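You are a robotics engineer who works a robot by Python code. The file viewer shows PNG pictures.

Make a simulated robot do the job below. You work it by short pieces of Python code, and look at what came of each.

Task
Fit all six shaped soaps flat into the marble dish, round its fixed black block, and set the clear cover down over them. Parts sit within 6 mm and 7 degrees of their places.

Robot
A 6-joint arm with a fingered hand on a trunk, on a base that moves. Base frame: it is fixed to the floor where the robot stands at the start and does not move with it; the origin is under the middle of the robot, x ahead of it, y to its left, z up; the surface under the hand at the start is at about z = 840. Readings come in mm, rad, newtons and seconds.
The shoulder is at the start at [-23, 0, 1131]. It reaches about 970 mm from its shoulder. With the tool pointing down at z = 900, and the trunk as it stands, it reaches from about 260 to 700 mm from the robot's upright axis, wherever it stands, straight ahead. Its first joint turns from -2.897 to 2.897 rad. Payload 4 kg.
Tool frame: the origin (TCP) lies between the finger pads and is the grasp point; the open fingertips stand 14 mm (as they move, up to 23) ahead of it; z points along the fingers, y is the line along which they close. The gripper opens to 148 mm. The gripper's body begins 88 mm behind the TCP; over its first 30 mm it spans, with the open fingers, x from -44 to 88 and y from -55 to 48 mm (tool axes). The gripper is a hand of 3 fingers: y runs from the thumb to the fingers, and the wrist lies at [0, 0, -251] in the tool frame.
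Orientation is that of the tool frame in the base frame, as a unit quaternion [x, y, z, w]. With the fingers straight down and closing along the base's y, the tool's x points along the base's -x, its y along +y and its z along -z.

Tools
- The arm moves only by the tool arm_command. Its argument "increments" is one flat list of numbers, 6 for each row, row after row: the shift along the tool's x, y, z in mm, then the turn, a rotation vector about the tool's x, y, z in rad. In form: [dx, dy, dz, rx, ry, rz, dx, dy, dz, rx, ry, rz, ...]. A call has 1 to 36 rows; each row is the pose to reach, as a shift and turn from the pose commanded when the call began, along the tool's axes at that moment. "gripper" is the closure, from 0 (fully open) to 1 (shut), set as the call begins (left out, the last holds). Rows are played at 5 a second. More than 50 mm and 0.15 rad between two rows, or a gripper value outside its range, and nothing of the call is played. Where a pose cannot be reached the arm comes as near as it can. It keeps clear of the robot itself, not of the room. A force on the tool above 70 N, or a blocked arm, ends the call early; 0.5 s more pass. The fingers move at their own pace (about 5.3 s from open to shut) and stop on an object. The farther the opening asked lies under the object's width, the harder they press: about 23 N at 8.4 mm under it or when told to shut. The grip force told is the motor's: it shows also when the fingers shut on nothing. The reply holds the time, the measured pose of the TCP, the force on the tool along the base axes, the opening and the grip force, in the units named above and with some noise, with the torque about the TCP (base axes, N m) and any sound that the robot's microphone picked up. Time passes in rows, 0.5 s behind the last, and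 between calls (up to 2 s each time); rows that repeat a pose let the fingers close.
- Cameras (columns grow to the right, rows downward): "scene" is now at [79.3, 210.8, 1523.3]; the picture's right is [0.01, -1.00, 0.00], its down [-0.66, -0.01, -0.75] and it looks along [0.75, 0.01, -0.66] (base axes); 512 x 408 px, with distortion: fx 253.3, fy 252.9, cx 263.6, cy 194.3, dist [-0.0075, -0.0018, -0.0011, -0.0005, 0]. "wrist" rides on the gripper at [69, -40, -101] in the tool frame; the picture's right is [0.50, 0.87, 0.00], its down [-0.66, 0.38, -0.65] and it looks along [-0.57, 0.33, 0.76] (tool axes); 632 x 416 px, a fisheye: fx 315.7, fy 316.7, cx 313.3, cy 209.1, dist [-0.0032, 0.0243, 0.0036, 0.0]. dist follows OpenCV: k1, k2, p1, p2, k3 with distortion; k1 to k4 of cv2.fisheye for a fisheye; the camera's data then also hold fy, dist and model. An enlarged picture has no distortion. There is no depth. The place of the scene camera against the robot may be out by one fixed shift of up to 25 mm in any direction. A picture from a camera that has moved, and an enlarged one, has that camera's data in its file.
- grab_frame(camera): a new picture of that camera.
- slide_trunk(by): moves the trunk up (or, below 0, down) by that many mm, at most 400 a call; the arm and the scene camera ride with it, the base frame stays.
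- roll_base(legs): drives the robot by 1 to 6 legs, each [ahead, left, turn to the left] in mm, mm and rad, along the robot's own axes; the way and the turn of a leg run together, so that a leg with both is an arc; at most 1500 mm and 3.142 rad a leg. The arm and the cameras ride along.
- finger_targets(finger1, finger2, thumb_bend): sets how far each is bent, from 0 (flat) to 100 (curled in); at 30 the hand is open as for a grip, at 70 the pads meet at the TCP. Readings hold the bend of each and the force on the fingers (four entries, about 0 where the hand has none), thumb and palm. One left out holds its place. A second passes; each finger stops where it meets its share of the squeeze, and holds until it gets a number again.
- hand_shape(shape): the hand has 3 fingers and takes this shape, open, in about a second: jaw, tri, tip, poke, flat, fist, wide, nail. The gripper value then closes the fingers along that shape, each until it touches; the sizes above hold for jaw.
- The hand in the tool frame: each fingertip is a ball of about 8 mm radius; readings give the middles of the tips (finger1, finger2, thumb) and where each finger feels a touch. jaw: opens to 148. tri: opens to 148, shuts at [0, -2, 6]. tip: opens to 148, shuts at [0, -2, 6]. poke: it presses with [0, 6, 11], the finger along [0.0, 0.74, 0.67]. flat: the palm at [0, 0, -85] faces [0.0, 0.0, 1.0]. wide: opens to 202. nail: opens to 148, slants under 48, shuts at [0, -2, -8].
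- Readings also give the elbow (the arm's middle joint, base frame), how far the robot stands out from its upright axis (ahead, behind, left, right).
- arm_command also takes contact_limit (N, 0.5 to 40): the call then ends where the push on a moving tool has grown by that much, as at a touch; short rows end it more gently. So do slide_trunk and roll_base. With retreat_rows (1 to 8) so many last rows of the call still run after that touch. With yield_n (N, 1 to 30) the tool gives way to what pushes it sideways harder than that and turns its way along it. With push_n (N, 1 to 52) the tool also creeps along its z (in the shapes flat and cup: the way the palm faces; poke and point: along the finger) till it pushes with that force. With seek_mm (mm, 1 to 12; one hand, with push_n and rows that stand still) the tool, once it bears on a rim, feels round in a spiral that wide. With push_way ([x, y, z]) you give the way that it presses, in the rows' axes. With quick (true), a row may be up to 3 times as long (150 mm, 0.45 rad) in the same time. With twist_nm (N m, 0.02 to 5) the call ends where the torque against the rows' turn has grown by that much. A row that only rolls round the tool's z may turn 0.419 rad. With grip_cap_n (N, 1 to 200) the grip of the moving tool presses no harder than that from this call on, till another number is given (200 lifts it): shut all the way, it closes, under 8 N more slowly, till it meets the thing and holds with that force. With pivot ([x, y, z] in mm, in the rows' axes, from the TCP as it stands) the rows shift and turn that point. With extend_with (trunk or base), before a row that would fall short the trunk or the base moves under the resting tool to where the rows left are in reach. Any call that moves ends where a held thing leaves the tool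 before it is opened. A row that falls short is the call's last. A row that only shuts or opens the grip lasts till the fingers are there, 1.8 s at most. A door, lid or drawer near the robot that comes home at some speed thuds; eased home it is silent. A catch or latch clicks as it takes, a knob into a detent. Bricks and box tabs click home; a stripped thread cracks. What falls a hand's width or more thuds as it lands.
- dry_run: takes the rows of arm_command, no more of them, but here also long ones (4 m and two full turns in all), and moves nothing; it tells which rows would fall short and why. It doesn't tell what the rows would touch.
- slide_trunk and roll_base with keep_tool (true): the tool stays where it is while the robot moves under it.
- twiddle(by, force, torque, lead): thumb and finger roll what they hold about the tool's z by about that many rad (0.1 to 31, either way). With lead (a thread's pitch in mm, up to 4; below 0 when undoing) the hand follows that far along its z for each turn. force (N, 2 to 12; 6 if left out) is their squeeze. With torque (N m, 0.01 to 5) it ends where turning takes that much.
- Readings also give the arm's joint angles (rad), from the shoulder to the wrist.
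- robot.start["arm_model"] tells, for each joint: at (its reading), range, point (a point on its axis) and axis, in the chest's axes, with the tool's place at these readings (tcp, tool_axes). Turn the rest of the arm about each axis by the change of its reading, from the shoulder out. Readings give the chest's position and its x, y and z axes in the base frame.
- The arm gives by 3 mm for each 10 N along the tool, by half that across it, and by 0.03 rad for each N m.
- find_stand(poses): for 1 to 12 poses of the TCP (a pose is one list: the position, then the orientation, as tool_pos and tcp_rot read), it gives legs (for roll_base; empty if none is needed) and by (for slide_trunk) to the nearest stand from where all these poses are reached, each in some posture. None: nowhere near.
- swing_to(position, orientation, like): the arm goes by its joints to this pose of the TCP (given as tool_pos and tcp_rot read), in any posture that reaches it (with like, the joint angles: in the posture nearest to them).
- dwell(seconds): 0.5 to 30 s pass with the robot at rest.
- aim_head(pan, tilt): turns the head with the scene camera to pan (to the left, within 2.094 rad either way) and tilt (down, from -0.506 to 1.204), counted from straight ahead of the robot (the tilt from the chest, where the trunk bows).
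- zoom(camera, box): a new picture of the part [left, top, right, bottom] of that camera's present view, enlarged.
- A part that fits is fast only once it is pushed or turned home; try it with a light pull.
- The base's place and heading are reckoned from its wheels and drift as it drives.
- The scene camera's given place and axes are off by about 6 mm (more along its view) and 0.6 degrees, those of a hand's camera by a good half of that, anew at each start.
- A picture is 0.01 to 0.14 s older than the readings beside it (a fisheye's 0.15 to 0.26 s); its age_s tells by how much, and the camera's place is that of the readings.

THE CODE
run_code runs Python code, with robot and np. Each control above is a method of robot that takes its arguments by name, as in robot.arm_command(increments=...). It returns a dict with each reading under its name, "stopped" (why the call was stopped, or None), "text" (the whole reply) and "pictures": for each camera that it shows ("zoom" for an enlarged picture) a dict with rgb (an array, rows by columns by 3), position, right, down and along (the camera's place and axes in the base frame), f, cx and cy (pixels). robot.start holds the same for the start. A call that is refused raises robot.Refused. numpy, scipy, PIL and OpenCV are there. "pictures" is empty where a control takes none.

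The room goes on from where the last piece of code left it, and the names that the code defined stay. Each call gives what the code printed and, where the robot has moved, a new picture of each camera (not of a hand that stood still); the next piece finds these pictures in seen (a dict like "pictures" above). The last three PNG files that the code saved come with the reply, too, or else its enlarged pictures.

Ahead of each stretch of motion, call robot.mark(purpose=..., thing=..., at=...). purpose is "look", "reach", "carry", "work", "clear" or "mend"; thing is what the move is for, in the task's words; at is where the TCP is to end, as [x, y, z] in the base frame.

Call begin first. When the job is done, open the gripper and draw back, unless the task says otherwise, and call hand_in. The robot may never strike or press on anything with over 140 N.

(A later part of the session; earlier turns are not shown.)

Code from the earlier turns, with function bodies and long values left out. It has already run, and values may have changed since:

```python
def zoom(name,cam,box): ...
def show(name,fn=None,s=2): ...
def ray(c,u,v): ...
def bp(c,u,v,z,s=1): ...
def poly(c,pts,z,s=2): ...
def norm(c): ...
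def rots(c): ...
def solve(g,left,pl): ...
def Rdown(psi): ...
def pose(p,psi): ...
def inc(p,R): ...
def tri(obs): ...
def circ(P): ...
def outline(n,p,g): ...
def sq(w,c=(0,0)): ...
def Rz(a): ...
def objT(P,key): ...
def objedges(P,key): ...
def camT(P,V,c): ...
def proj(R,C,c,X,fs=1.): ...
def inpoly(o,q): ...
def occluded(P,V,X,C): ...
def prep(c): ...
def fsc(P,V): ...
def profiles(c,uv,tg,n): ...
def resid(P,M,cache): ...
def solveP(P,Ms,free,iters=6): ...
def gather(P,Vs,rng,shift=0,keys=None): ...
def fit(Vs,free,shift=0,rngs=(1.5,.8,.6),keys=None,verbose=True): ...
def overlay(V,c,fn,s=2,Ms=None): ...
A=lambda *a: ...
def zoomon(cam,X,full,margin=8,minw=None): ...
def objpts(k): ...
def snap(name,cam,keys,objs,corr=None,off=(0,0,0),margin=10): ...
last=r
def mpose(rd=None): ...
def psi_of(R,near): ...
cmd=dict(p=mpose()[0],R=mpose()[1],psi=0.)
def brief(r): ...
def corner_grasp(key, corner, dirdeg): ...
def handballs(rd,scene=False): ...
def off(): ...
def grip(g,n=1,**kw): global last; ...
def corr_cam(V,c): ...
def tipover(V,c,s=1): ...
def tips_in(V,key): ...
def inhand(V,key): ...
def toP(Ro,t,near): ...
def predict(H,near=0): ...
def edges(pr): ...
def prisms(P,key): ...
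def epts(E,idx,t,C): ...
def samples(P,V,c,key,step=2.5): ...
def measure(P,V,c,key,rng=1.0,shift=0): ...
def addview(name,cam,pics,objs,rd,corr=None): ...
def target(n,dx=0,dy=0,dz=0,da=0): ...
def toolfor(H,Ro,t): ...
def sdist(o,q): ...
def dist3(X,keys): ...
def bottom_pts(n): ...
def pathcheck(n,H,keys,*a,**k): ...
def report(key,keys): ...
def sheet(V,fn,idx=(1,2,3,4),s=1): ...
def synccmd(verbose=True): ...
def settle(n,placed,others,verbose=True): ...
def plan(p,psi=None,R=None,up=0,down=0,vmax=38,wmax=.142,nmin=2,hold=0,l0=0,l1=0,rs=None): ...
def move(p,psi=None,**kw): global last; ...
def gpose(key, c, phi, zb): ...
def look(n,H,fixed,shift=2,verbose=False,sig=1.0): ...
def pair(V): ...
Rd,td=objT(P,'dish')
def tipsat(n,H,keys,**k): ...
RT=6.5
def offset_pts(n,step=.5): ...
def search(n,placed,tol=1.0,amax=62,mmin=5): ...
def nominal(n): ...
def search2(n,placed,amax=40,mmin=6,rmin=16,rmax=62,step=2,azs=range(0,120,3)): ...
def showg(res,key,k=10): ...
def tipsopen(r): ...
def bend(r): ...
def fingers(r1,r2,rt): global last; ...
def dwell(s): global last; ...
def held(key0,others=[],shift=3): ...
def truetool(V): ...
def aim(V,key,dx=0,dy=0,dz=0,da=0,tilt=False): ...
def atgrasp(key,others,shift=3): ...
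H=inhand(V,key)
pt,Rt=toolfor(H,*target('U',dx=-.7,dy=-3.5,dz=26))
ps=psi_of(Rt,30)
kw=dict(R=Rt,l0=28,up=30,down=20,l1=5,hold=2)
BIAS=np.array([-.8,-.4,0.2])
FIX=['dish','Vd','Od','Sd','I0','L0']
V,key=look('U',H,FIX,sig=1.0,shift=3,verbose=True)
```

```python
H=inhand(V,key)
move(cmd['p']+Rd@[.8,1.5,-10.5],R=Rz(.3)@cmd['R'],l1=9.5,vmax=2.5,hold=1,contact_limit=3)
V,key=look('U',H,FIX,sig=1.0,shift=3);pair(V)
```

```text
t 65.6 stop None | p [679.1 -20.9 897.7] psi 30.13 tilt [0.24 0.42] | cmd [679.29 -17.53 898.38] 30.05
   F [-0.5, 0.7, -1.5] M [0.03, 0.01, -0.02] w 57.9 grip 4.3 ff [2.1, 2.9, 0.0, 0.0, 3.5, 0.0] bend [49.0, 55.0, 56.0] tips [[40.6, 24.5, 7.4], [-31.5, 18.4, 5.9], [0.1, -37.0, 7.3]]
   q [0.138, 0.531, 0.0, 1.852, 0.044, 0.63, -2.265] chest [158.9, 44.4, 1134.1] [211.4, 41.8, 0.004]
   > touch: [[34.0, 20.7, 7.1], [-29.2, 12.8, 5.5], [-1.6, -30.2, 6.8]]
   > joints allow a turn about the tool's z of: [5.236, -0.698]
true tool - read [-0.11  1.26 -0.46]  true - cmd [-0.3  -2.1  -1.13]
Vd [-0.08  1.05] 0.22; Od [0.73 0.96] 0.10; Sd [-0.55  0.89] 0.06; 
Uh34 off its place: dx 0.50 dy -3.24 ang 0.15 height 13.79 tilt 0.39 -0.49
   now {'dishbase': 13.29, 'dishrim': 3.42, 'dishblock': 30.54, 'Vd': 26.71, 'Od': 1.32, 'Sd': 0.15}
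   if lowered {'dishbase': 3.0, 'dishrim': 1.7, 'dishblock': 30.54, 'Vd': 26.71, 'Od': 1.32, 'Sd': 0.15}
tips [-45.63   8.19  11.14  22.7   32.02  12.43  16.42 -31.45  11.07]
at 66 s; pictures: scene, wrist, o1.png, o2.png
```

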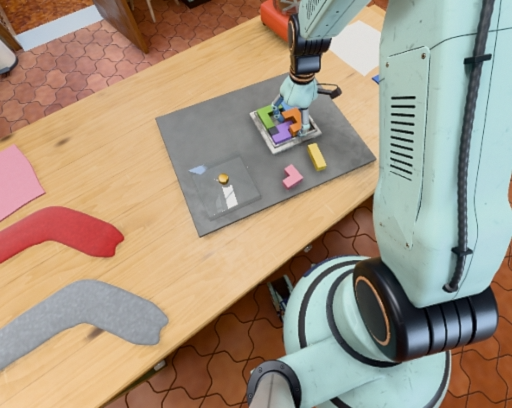

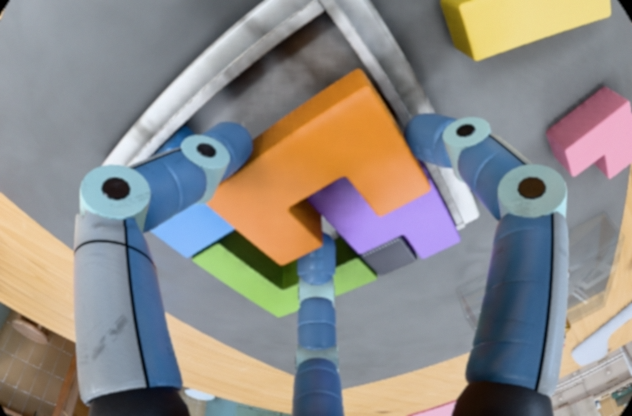

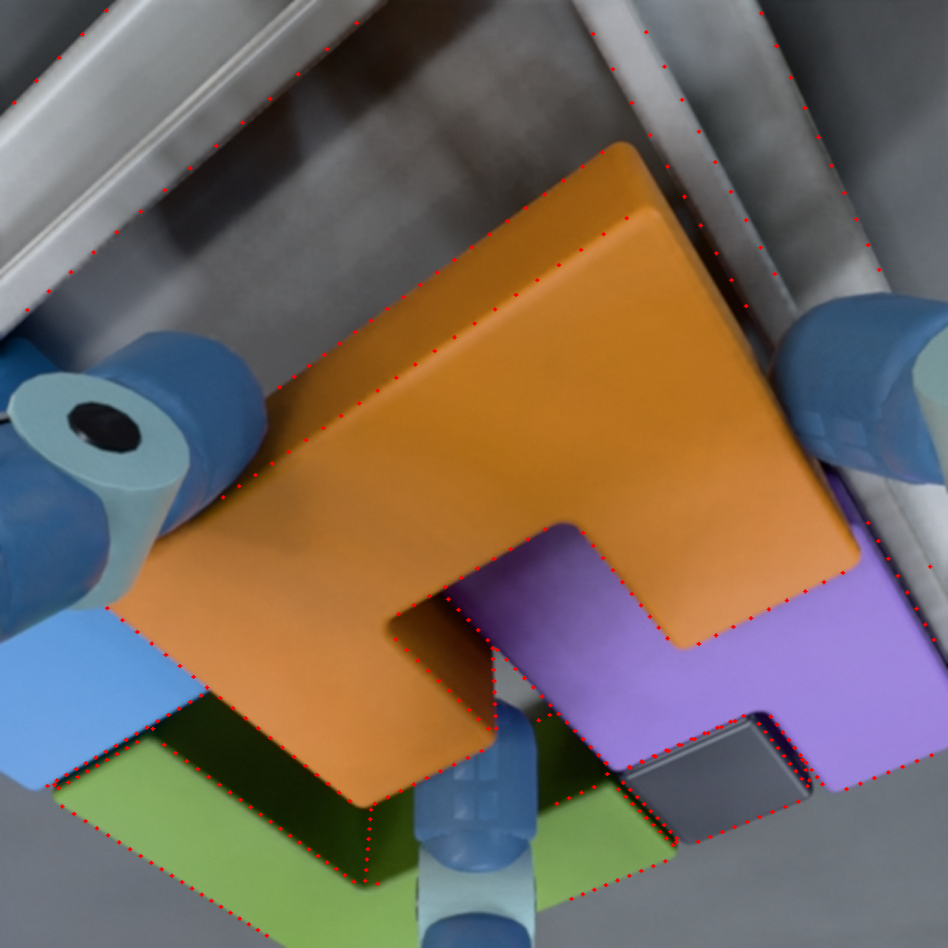

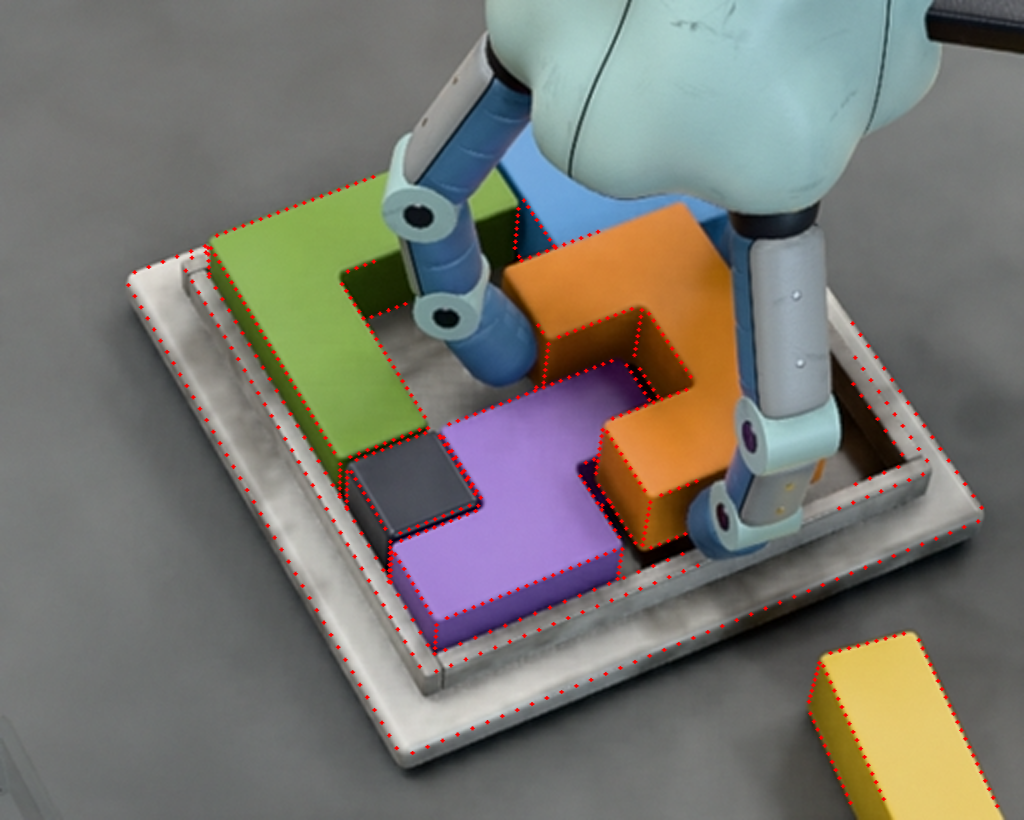

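```python
H=inhand(V,key)
move(cmd['p']+Rd@[-.7,3.3,-6.4],vmax=2.5,hold=1,contact_limit=4)
V,key=look('U',H,FIX,sig=1.0,shift=3);pair(V)
```

```text
t 66.6 stop None | p [678.2 -15.1 891.2] psi 30.02 tilt [0.21 0.53] | cmd [678.25 -14.32 891.98] 30.05
   F [0.2, 0.2, -1.4] M [-0.01, 0.02, -0.06] w 57.9 grip 4.2 ff [2.1, 2.9, 0.0, 0.0, 3.5, 0.0] bend [49.0, 55.0, 56.0] tips [[40.6, 24.5, 7.4], [-31.5, 18.4, 5.9], [0.1, -37.0, 7.3]]
   q [0.129, 0.539, 0.0, 1.857, 0.042, 0.616, -2.255] chest [159.0, 44.5, 1134.1] [211.4, 41.8, 0.004]
   > touch: [[34.2, 21.0, 7.2], [-28.6, 13.2, 6.1], [-2.1, -31.1, 7.4]]
   > joints allow a turn about the tool's z of: [5.236, -0.698]
true tool - read [ 0.15 -0.19  0.1 ]  true - cmd [ 0.09 -0.97 -0.68]
Vd [-0.05  0.98] 0.31; Od [0.73 1.01] 0.13; Sd [-0.57  0.84] 0.09; 
Uh35 off its place: dx 0.35 dy 1.14 ang 0.14 height 7.82 tilt 0.33 -0.46
   now {'dishbase': 7.37, 'dishrim': 1.54, 'dishblock': 26.15, 'Vd': 26.75, 'Od': 1.47, 'Sd': 0.3}
   if lowered {'dishbase': 3.0, 'dishrim': 1.54, 'dishblock': 26.15, 'Vd': 26.75, 'Od': 1.47, 'Sd': 0.3}
tips [-45.66   8.2   11.12  22.68  31.99  12.48  16.37 -31.48  11.11]
at 67 s; pictures: scene, wrist, o1.png, o2.png
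```

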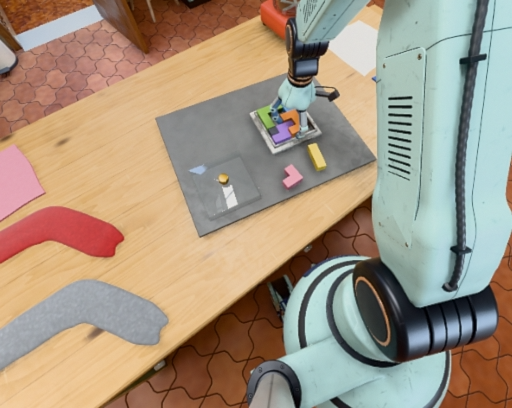

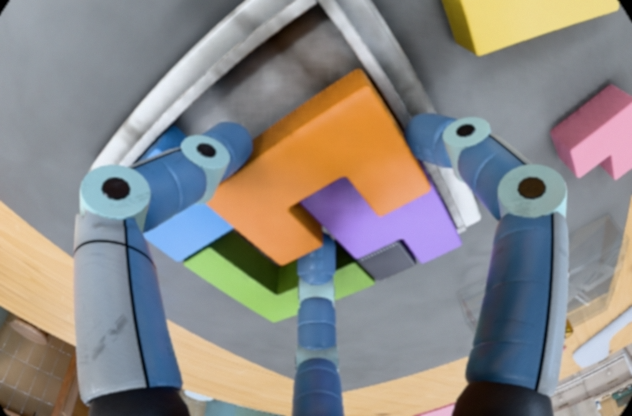

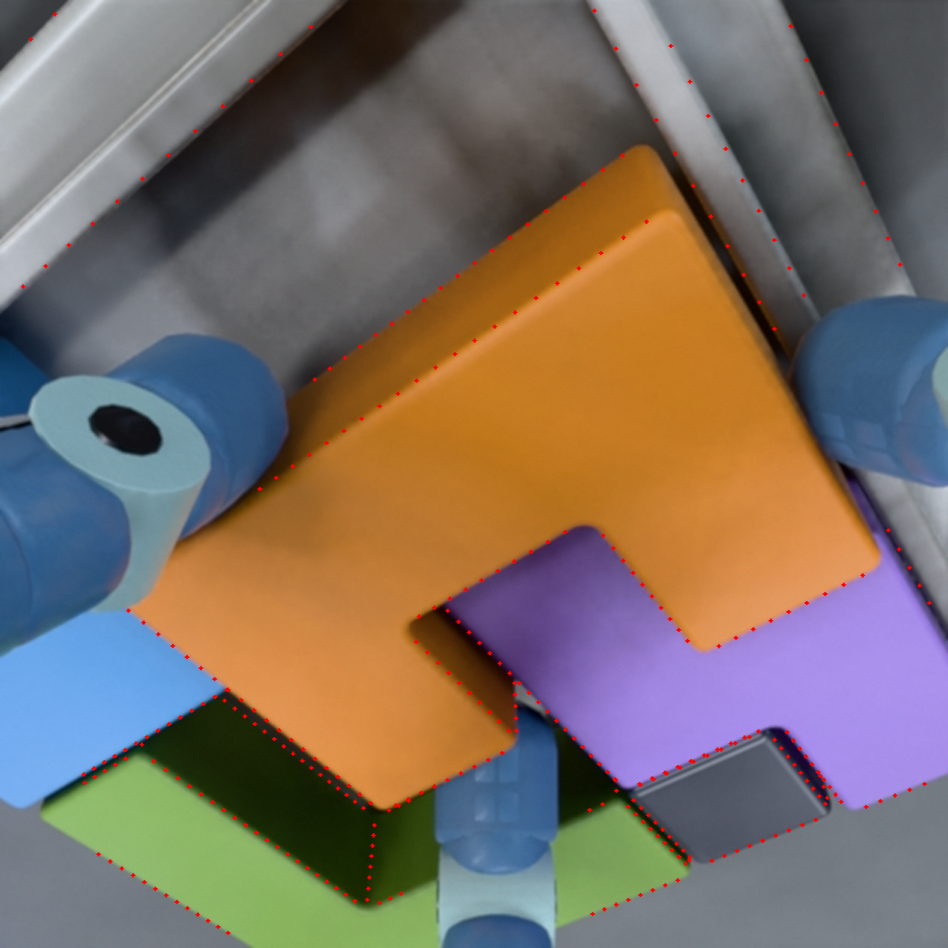

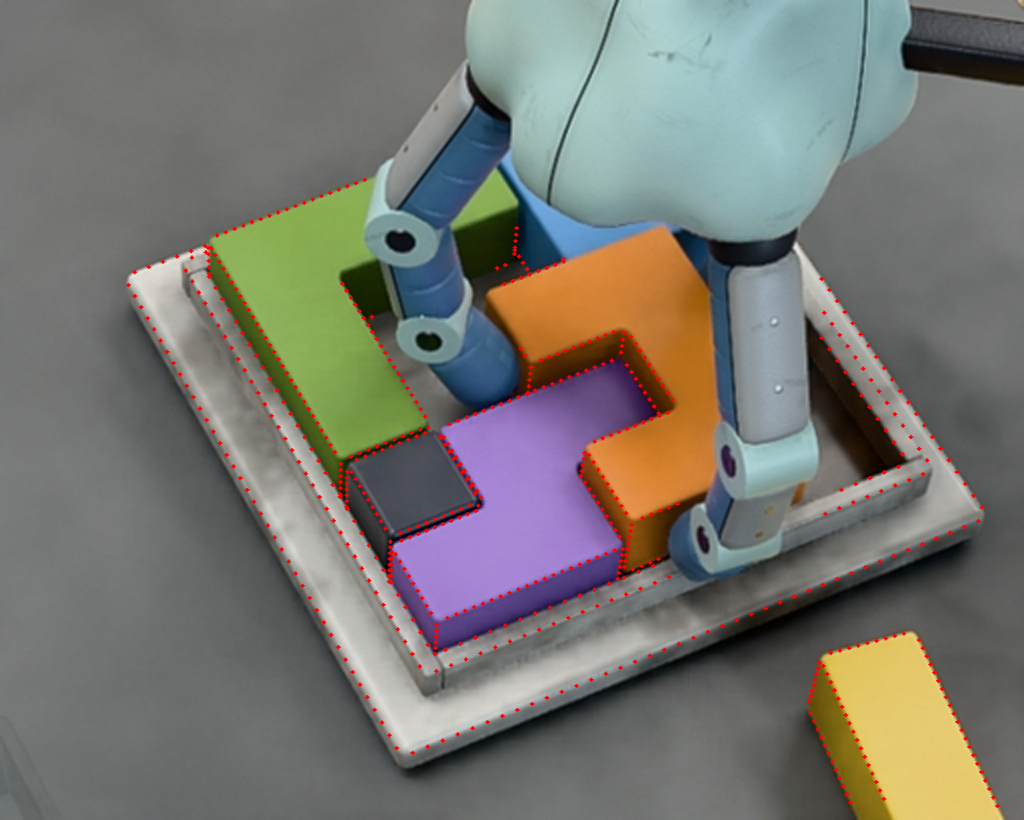

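```python
move(cmd['p']+Rd@[-1.4,-1.0,0],nmin=1)
robot.mark(purpose='clear',thing='orange U-shaped soap',at=[float(cmd['p'][0]),float(cmd['p'][1]),915.])
fingers(53.5,41.5,43)
V,S=settle('U',['Vd','Od','Sd'],['I0','L0'],verbose=False);V['S']=S;pair(V)
```

```text
t 67.1 stop None | p [676.8 -15.9 891.1] psi 30.02 tilt [0.21 0.53] | cmd [676.96 -15.46 891.98] 30.05
   F [-0.1, 0.6, -0.5] M [0.05, -0.01, -0.03] w 57.9 grip 3.4 ff [2.0, 3.0, 0.0, 0.0, 3.5, 0.1] bend [49.0, 55.0, 56.0] tips [[40.6, 24.5, 7.4], [-31.5, 18.4, 5.9], [0.1, -37.0, 7.3]]
   q [0.131, 0.538, 0.0, 1.862, 0.044, 0.613, -2.257] chest [158.9, 44.4, 1134.1] [211.4, 41.8, 0.004]
   > touch: [[34.3, 21.4, 6.6], [-29.1, 13.0, 5.4], [-2.0, -31.1, 6.6]]
   > joints allow a turn about the tool's z of: [5.236, -0.698]
t 68.1 stop None | p [676.9 -15.9 891.5] psi 30.02 tilt [0.21 0.53] | cmd [676.96 -15.46 891.98] 30.05
   F [-1.0, -0.1, 0.7] M [0.0, 0.03, 0.03] w 69.2 grip 0.0 ff [0.0, 0.0, 0.0, 0.0, 0.1, 0.1] bend [45.0, 51.0, 51.0] tips [[45.9, 26.7, 5.8], [-37.9, 22.0, 6.3], [0.0, -43.7, 6.2]]
   q [0.131, 0.538, 0.0, 1.862, 0.042, 0.613, -2.257] chest [158.9, 44.4, 1134.1] [211.4, 41.8, 0.004]
   > mean force: [-0.13, 0.04, -0.17]
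   r [53.1, 43.8, 43.7]
Vd off its place: dx -0.16 dy 1.02 ang 0.10 height 0.00 tilt 0.00 0.00
   now {'dishbase': 0.0, 'dishrim': 0.17, 'dishblock': 1.05, 'Od': 1.34, 'Sd': 1.86, 'Ud': 26.45}
   if lowered {'dishbase': 3.0, 'dishrim': 0.17, 'dishblock': 1.05, 'Od': 1.34, 'Sd': 1.86, 'Ud': 26.45}
Od off its place: dx 0.61 dy 0.81 ang 0.21 height 0.00 tilt 0.00 0.00
   now {'dishbase': 0.0, 'dishrim': 0.56, 'dishblock': 59.46, 'Vd': 1.34, 'Sd': 27.95, 'Ud': 1.37}
   if lowered {'dishbase': 3.0, 'dishrim': 0.56, 'dishblock': 59.46, 'Vd': 1.34, 'Sd': 27.95, 'Ud': 1.37}
Sd off its place: dx -0.42 dy 0.82 ang 0.26 height 0.00 tilt 0.00 0.00
   now {'dishbase': 0.0, 'dishrim': 0.44, 'dishblock': 0.34, 'Vd': 1.86, 'Od': 27.95, 'Ud': 0.23}
   if lowered {'dishbase': 3.0, 'dishrim': 0.44, 'dishblock': 0.34, 'Vd': 1.86, 'Od': 27.95, 'Ud': 0.23}
Ud off its place: dx 0.30 dy 0.74 ang -0.61 height 0.00 tilt 0.00 0.00
   now {'dishbase': 0.0, 'dishrim': 1.29, 'dishblock': 26.41, 'Vd': 26.45, 'Od': 1.38, 'Sd': 0.22}
   if lowered {'dishbase': 3.0, 'dishrim': 1.29, 'dishblock': 26.41, 'Vd': 26.45, 'Od': 1.38, 'Sd': 0.22}
at 68 s; pictures: scene, wrist, o1.png, o2.png
```

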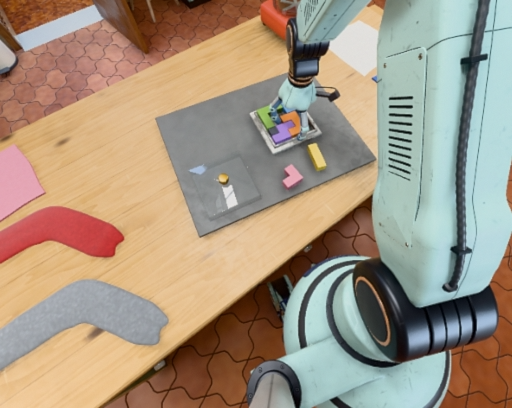

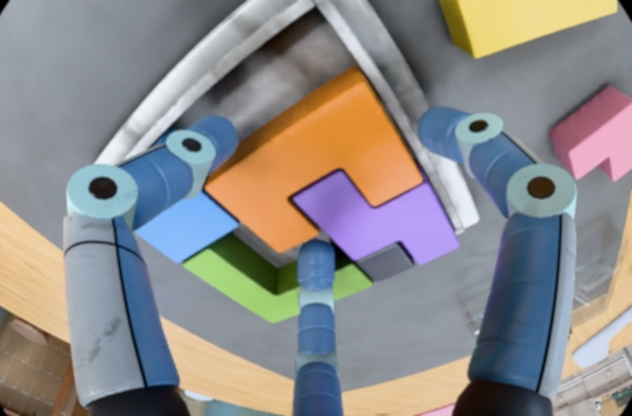

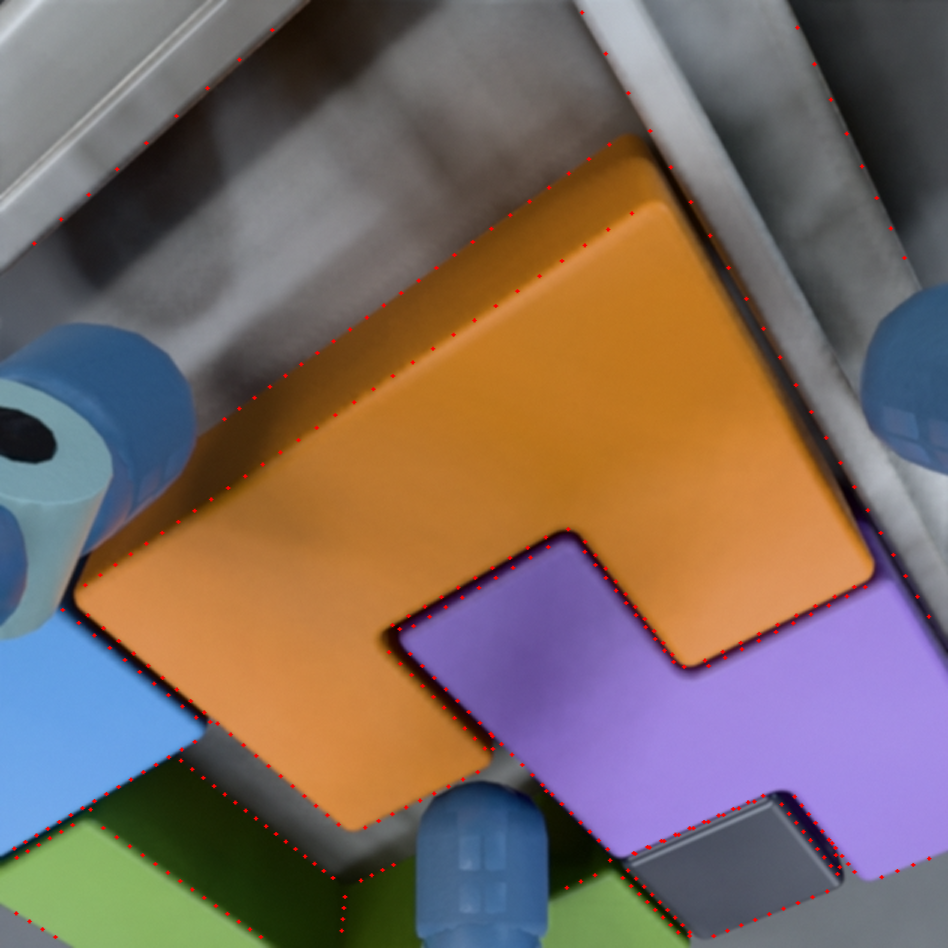

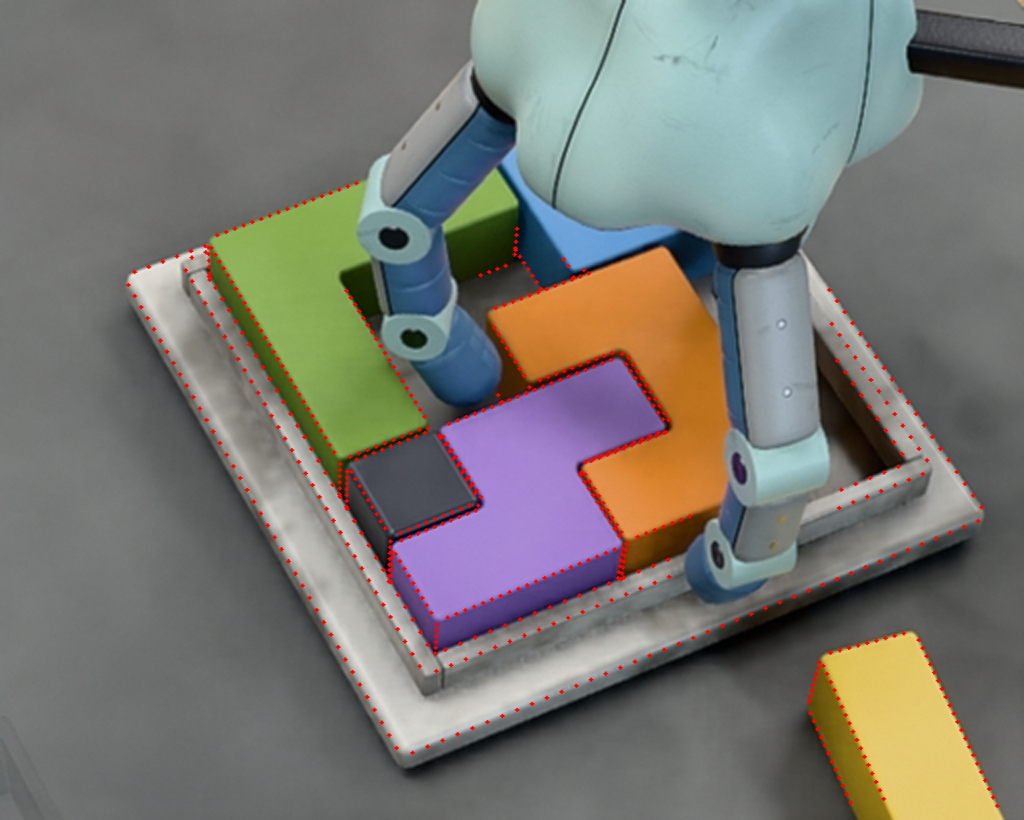

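```python
BIAS=np.array([-.5,-.5,0.0])
w=24.85;r_=(w+2*RT)/(np.cos(np.radians(15))+.7071);k_=w+RT-.7071*r_-25.425;print(r_,k_)
pg,ps=gpose('L0',(k_,k_),45-120,15.3);print(pg,ps)
move(cmd['p']+[0,0,17],nmin=2)
robot.mark(purpose='reach',thing='pink L-shaped soap',at=[float(x) for x in pg])
kw=dict(up=15,down=30,l1=28,hold=2)
pathcheck(None,None,['dish','Vd','Od','Sd','Ud','I0'],pg,ps,**kw)
move(pg-BIAS,ps,gripper=1-53/148,**kw)
V=atgrasp('L0',['dish','I0','Ud','Sd'])
overlay(V,V['pics'][0],'o1.png',1.2);
```

```text
22.623679446691465 -10.072203736755533
[517.92  41.14 874.11] 30.419091094719818
t 68.9 stop None | p [676.7 -17.4 908.4] psi 30.02 tilt [0.24 0.42] | cmd [676.96 -15.46 908.98] 30.05
   F [-0.1, 0.5, 0.7] M [-0.03, -0.03, -0.05] w 69.1 grip 0.1 ff [0.1, 0.0, 0.0, 0.1, 0.0, 0.0] bend [45.0, 51.0, 51.0] tips [[45.9, 26.7, 5.8], [-37.9, 22.0, 6.3], [-0.3, -43.4, 5.6]]
   q [0.133, 0.504, 0.0, 1.861, 0.042, 0.646, -2.257] chest [158.9, 44.5, 1134.1] [211.4, 41.8, 0.004]
   > joints allow a turn about the tool's z of: [5.236, -0.698]
13 rows; piece  tip centres {'dishbase': 38.78, 'dishrim': 29.81, 'dishblock': 24.23, 'Vd': 21.75, 'Od': 28.23, 'Sd': 21.02, 'Ud': 19.96, 'I0': 32.88}
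t 71.6 stop None | p [519.7  40.4 873.9] psi 30.27 tilt [0.11 0.03] | cmd [518.42  41.64 874.11] 30.42
   F [-0.5, 0.5, 0.5] M [-0.03, 0.01, 0.02] w 54.0 grip 0.1 ff [0.1, 0.0, 0.0, 0.1, 0.0, 0.1] bend [56.0, 56.0, 55.0] tips [[29.6, 17.5, 6.2], [-29.0, 17.1, 5.6], [0.5, -34.9, 5.4]]
   q [0.012, 0.339, 0.0, 2.41, 0.01, 0.264, -2.119] chest [158.9, 44.4, 1134.1] [211.4, 41.8, 0.004]
   > mean force: [0.2, -0.31, 0.23]
   > joints allow a turn about the tool's z of: [5.061, -0.873]
true-cmd [ 0.53  0.07 -0.46] centre in piece [-8.92 -9.79 20.84]
[[-42.    -0.48  14.5 ]
 [ 14.73  14.18  15.34]
 [ -0.42 -43.65  15.48]]
contact radii [23.86 22.08 22.81]
at 72 s; pictures: scene, wrist, o1.png
```

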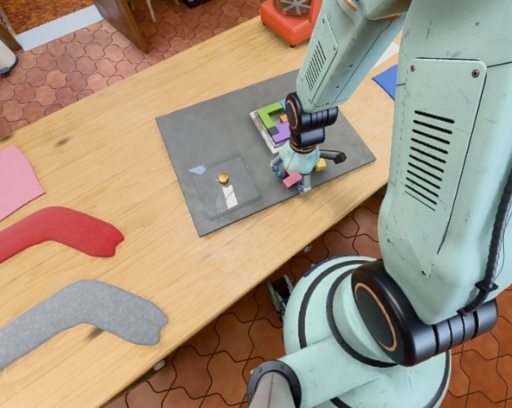

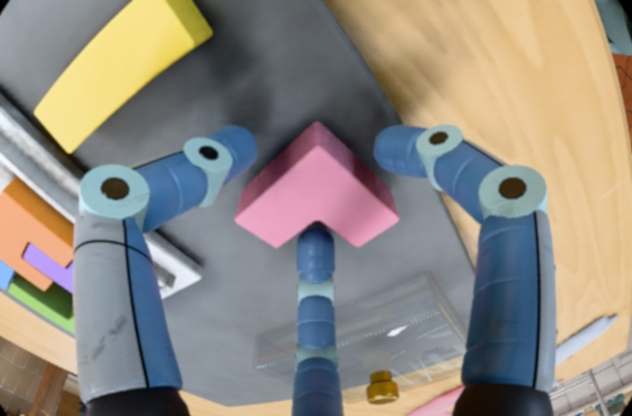

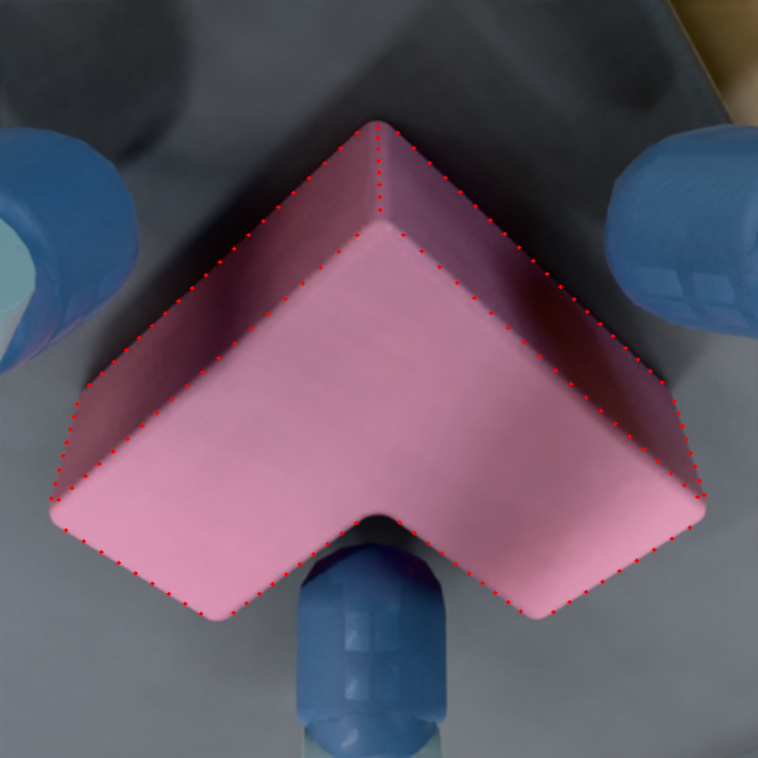

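```python
VL=V
zoom('cov1','wrist',[245,255,490,416]);zoom('knob1','wrist',[342,336,422,416])
grip(1-28.5/148,grip_cap_n=5)
V,key=held('L0',['dish','I0','Ud','Sd'])
overlay(V,V['pics'][0],'o1.png',1.2);show('cov1');show('knob1',s=1.5)
```

```text
t 72.9 stop None | p [519.8  40.4 873.9] psi 30.27 tilt [0.22 0.06] | cmd [518.42  41.64 874.11] 30.42
   F [-0.4, 0.2, -0.5] M [0.01, 0.01, -0.01] w 32.7 grip 4.4 ff [2.3, 2.6, 0.1, 0.0, 2.1, 0.0] bend [62.0, 62.0, 61.0] tips [[20.7, 11.1, 5.0], [-20.1, 10.4, 5.4], [-0.6, -22.9, 5.0]]
   q [0.012, 0.339, 0.0, 2.41, 0.01, 0.262, -2.119] chest [158.9, 44.4, 1134.1] [211.4, 41.8, 0.004]
   > mean force: [0.03, -0.05, -0.11]
   > touch: [[13.5, 8.8, 5.0], [-14.6, 8.5, 4.5], [-2.1, -17.5, 5.0]]
   > joints allow a turn about the tool's z of: [5.061, -0.873]
true-cmd [ 0.85  0.04 -0.25]
Lg38 [526.05  53.06  15.18 853.06  -0.01   0.11] +- [0.19 0.28 0.32 0.26 0.4  0.35]
w38/Lg38 n75 0.02
[[-32.4   -3.89  15.63]
 [  7.17   6.07  15.49]
 [ -2.97 -31.16  15.83]]
at 73 s; pictures: scene, wrist, o1.png, cov1.png, knob1.png
```

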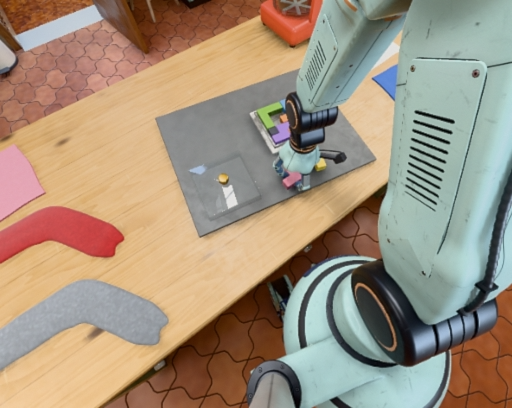

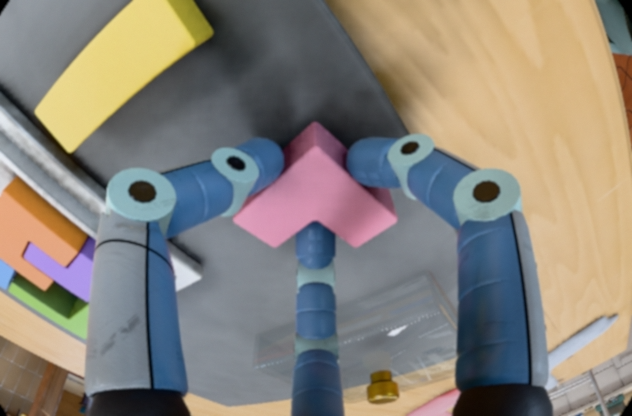

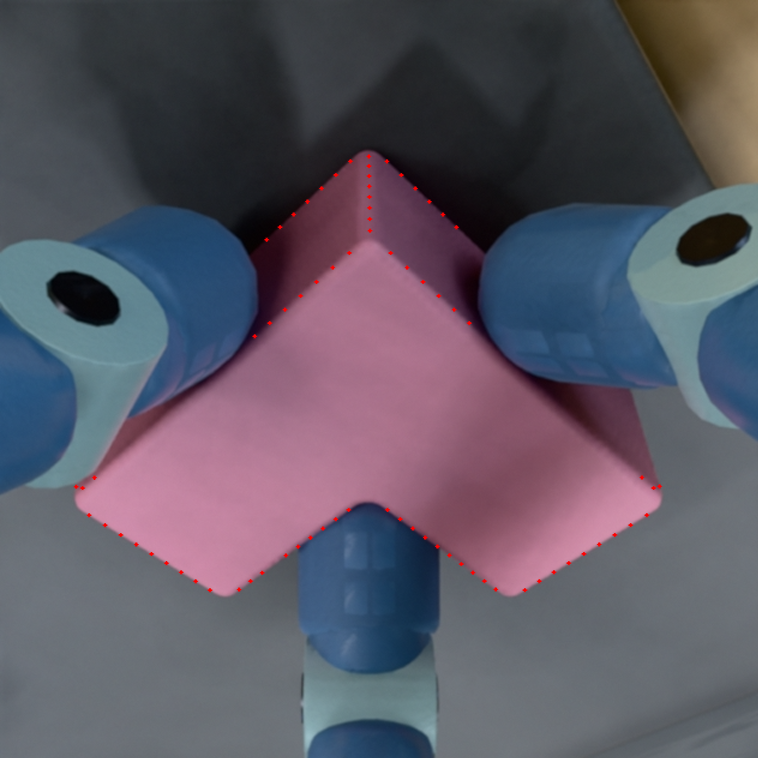

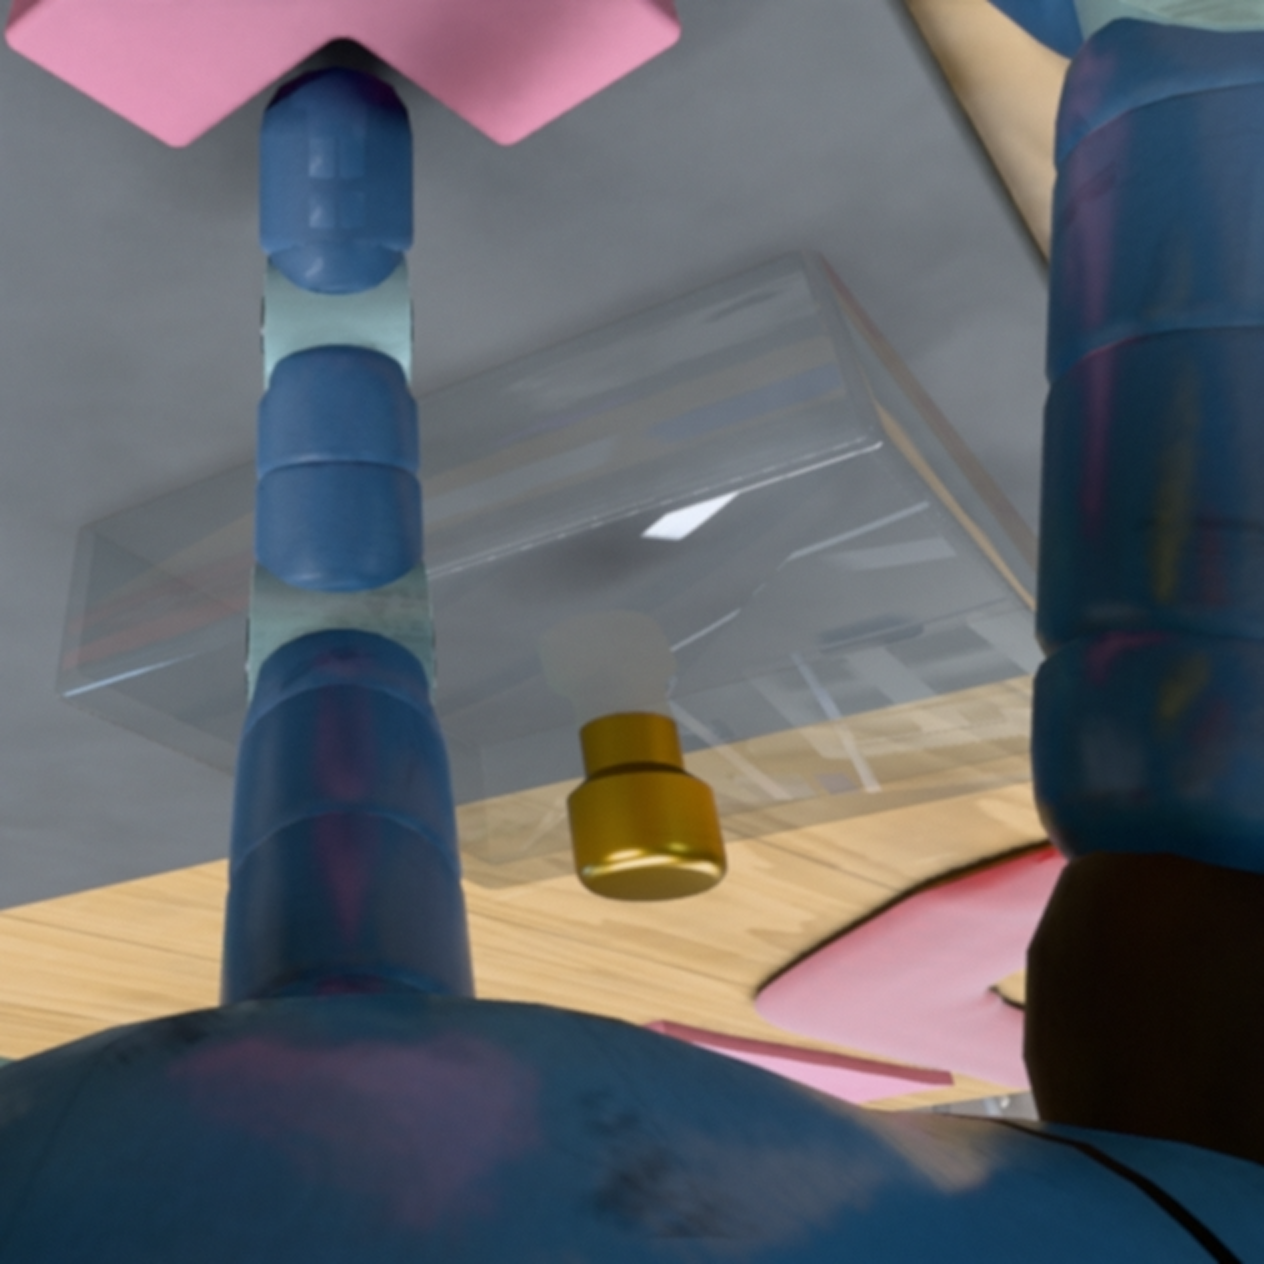

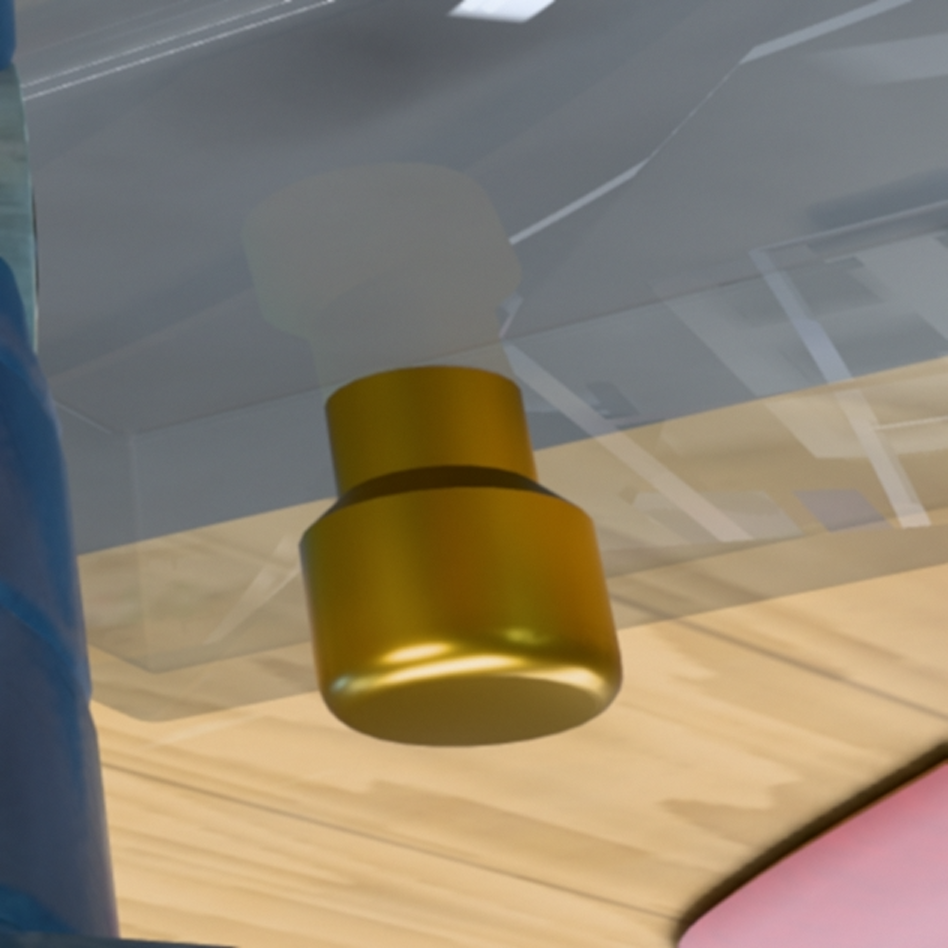

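```python
H=inhand(V,key)
pt,Rt=toolfor(H,*target('L',dx=.2,dy=.9,dz=25.3));ps=psi_of(Rt,-159);print(pt,ps,np.degrees(Rt[:2,2]))
kw=dict(R=Rt,l0=15,up=55,down=25,l1=6,hold=2)
FIX=['dish','Vd','Od','Sd','Ud','I0']
pathcheck('L',H,FIX,pt,ps,**kw)
rows=np.array(plan(pt,ps,**kw)[0]).reshape(-1,6);print(np.linalg.norm(np.diff(rows[:,3:],axis=0),axis=1).max(),rows[-8:])
robot.mark(purpose='carry',thing='pink L-shaped soap',at=[float(x) for x in toolfor(H,*target('L',dz=15.5))[0]])
BIAS=np.array([-.5,-.8,-.4])
move(pt-BIAS,ps,**kw)
V,key=look('L',H,FIX,sig=.7,shift=3,verbose=True);pair(V)
```

```text
[721.89  22.1  911.11] -158.9842138508442 [-0.39 -0.02]
29 rows; piece {'dishbase': 25.3, 'dishrim': 30.28, 'dishblock': 3.72, 'Vd': 2.99, 'Od': 3.15, 'Sd': 3.36, 'Ud': 2.99, 'I0': 44.08} tip centres {'dishbase': 40.79, 'dishrim': 36.55, 'dishblock': 35.53, 'Vd': 18.52, 'Od': 28.83, 'Sd': 27.12, 'Ud': 18.38, 'I0': 50.77}
0.13846490036663506 [[-132.03  -95.59  -58.09    0.01    0.      2.79]
 [-140.07 -101.42  -56.83    0.01    0.      2.93]
 [-148.95 -107.84  -54.8     0.01    0.      3.07]
 [-159.05 -115.16  -50.91    0.01    0.      3.21]
 [-165.56 -119.87  -42.63    0.01    0.      3.31]
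 [-165.56 -119.87  -37.      0.01    0.      3.31]
 [-165.56 -119.87  -37.      0.01    0.      3.31]
 [-165.56 -119.87  -37.      0.01    0.      3.31]]
t 78.9 stop None | p [722.5  23.3 912.2] psi -159.13 tilt [-0.11 -0.02] | cmd [722.39  22.9  911.51] -158.98
   F [-0.7, -1.1, -1.2] M [0.03, 0.04, -0.02] w 31.7 grip 4.8 ff [3.6, 4.0, 0.0, 0.1, 3.1, 0.0] bend [62.0, 62.0, 61.0] tips [[19.0, 10.6, 4.7], [-18.6, 11.0, 5.6], [-0.6, -22.9, 5.0]]
   q [0.042, 0.579, 0.0, 1.688, 0.009, 0.749, 1.161] chest [158.9, 44.4, 1134.1] [211.4, 41.8, 0.004]
   > mean force: [0.05, 0.01, -0.95]
   > touch: [[14.0, 9.7, 5.1], [-13.9, 8.8, 4.3], [-1.8, -17.1, 5.0]]
   > joints allow a turn about the tool's z of: [1.745, -4.189]
Lh39 [714.21  12.06 185.6  890.96  -0.03  -0.31] +- [0.12 0.13 0.22 0.12 0.33 0.32]
Vd [724.99  26.22  95.94] +- [0.07 0.06 0.12]
Od [745.34 -37.15  96.04] +- [0.11 0.17 0.32]
Sd [659.82  19.39  96.16] +- [0.1  0.08 0.18]
Ud [677.57 -17.82   4.92] +- [0.1  0.09 0.16]
c_w39 [-0.73  0.43  0.59  0.07 -0.09  0.06] +- [0.15 0.17 0.07 0.04 0.04 0.03]
c_s39 [-0.03 -0.04 -0.08  0.02 -0.02 -0.03] +- [0.27 0.27 0.26 0.02 0.02 0.03]
w39/Lh39 n63 0.02; w39/dish n35 0.15; w39/Vd n60 0.08; w39/Od n11 0.03; w39/Sd n23 0.02; w39/Ud n40 0.03; w39/dish n23 0.04; w39/Od n11 0.02; w39/Sd n22 0.03; w39/Ud n45 0.07; w39/I0 n72 0.09; w39/dish n24 0.12; w39/Vd n47 0.08; w39/Sd n23 0.03; w39/Ud n38 0.09; w39/I0 n56 0.04; w39/dish n45 0.11; w39/Vd n42 0.12; w39/Od n13 0.05; w39/Ud n10 0.02; w39/dish n93 0.07; w39/Vd n137 0.13; w39/Od n8 0.04; w39/Sd n12 0.05; w39/Ud n17 0.05; s39/Lh39 n85 0.08; s39/dish n334 0.09; s39/Vd n52 0.09; s39/Od n43 0.03; s39/Sd n115 0.06; s39/Ud n101 0.18; s39/I0 n67 0.05
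true tool - read [ 0.31 -1.01 -0.29]  true - cmd [ 0.43 -0.6   0.4 ]
Vd [0.27 0.89] 0.04; Od [0.99 0.77] 0.14; Sd [-0.26  0.8 ] 0.26; Ud [0.57 0.96] -0.98; 
Lh39 off its place: dx 1.09 dy 0.92 ang -0.30 height 25.93 tilt -0.06 -0.30
   now {'dishbase': 25.77, 'dishrim': 30.37, 'dishblock': 4.61, 'Vd': 3.49, 'Od': 3.8, 'Sd': 4.18, 'Ud': 3.69}
   if lowered {'dishbase': 3.0, 'dishrim': 26.04, 'dishblock': 2.51, 'Vd': 0.19, 'Od': 1.18, 'Sd': 2.45, 'Ud': 1.24}
tips [-30.74  -4.08  16.04   5.45   6.15  15.38  -3.06 -31.28  16.03]
at 79 s; pictures: scene, wrist, o1.png, o2.png
```

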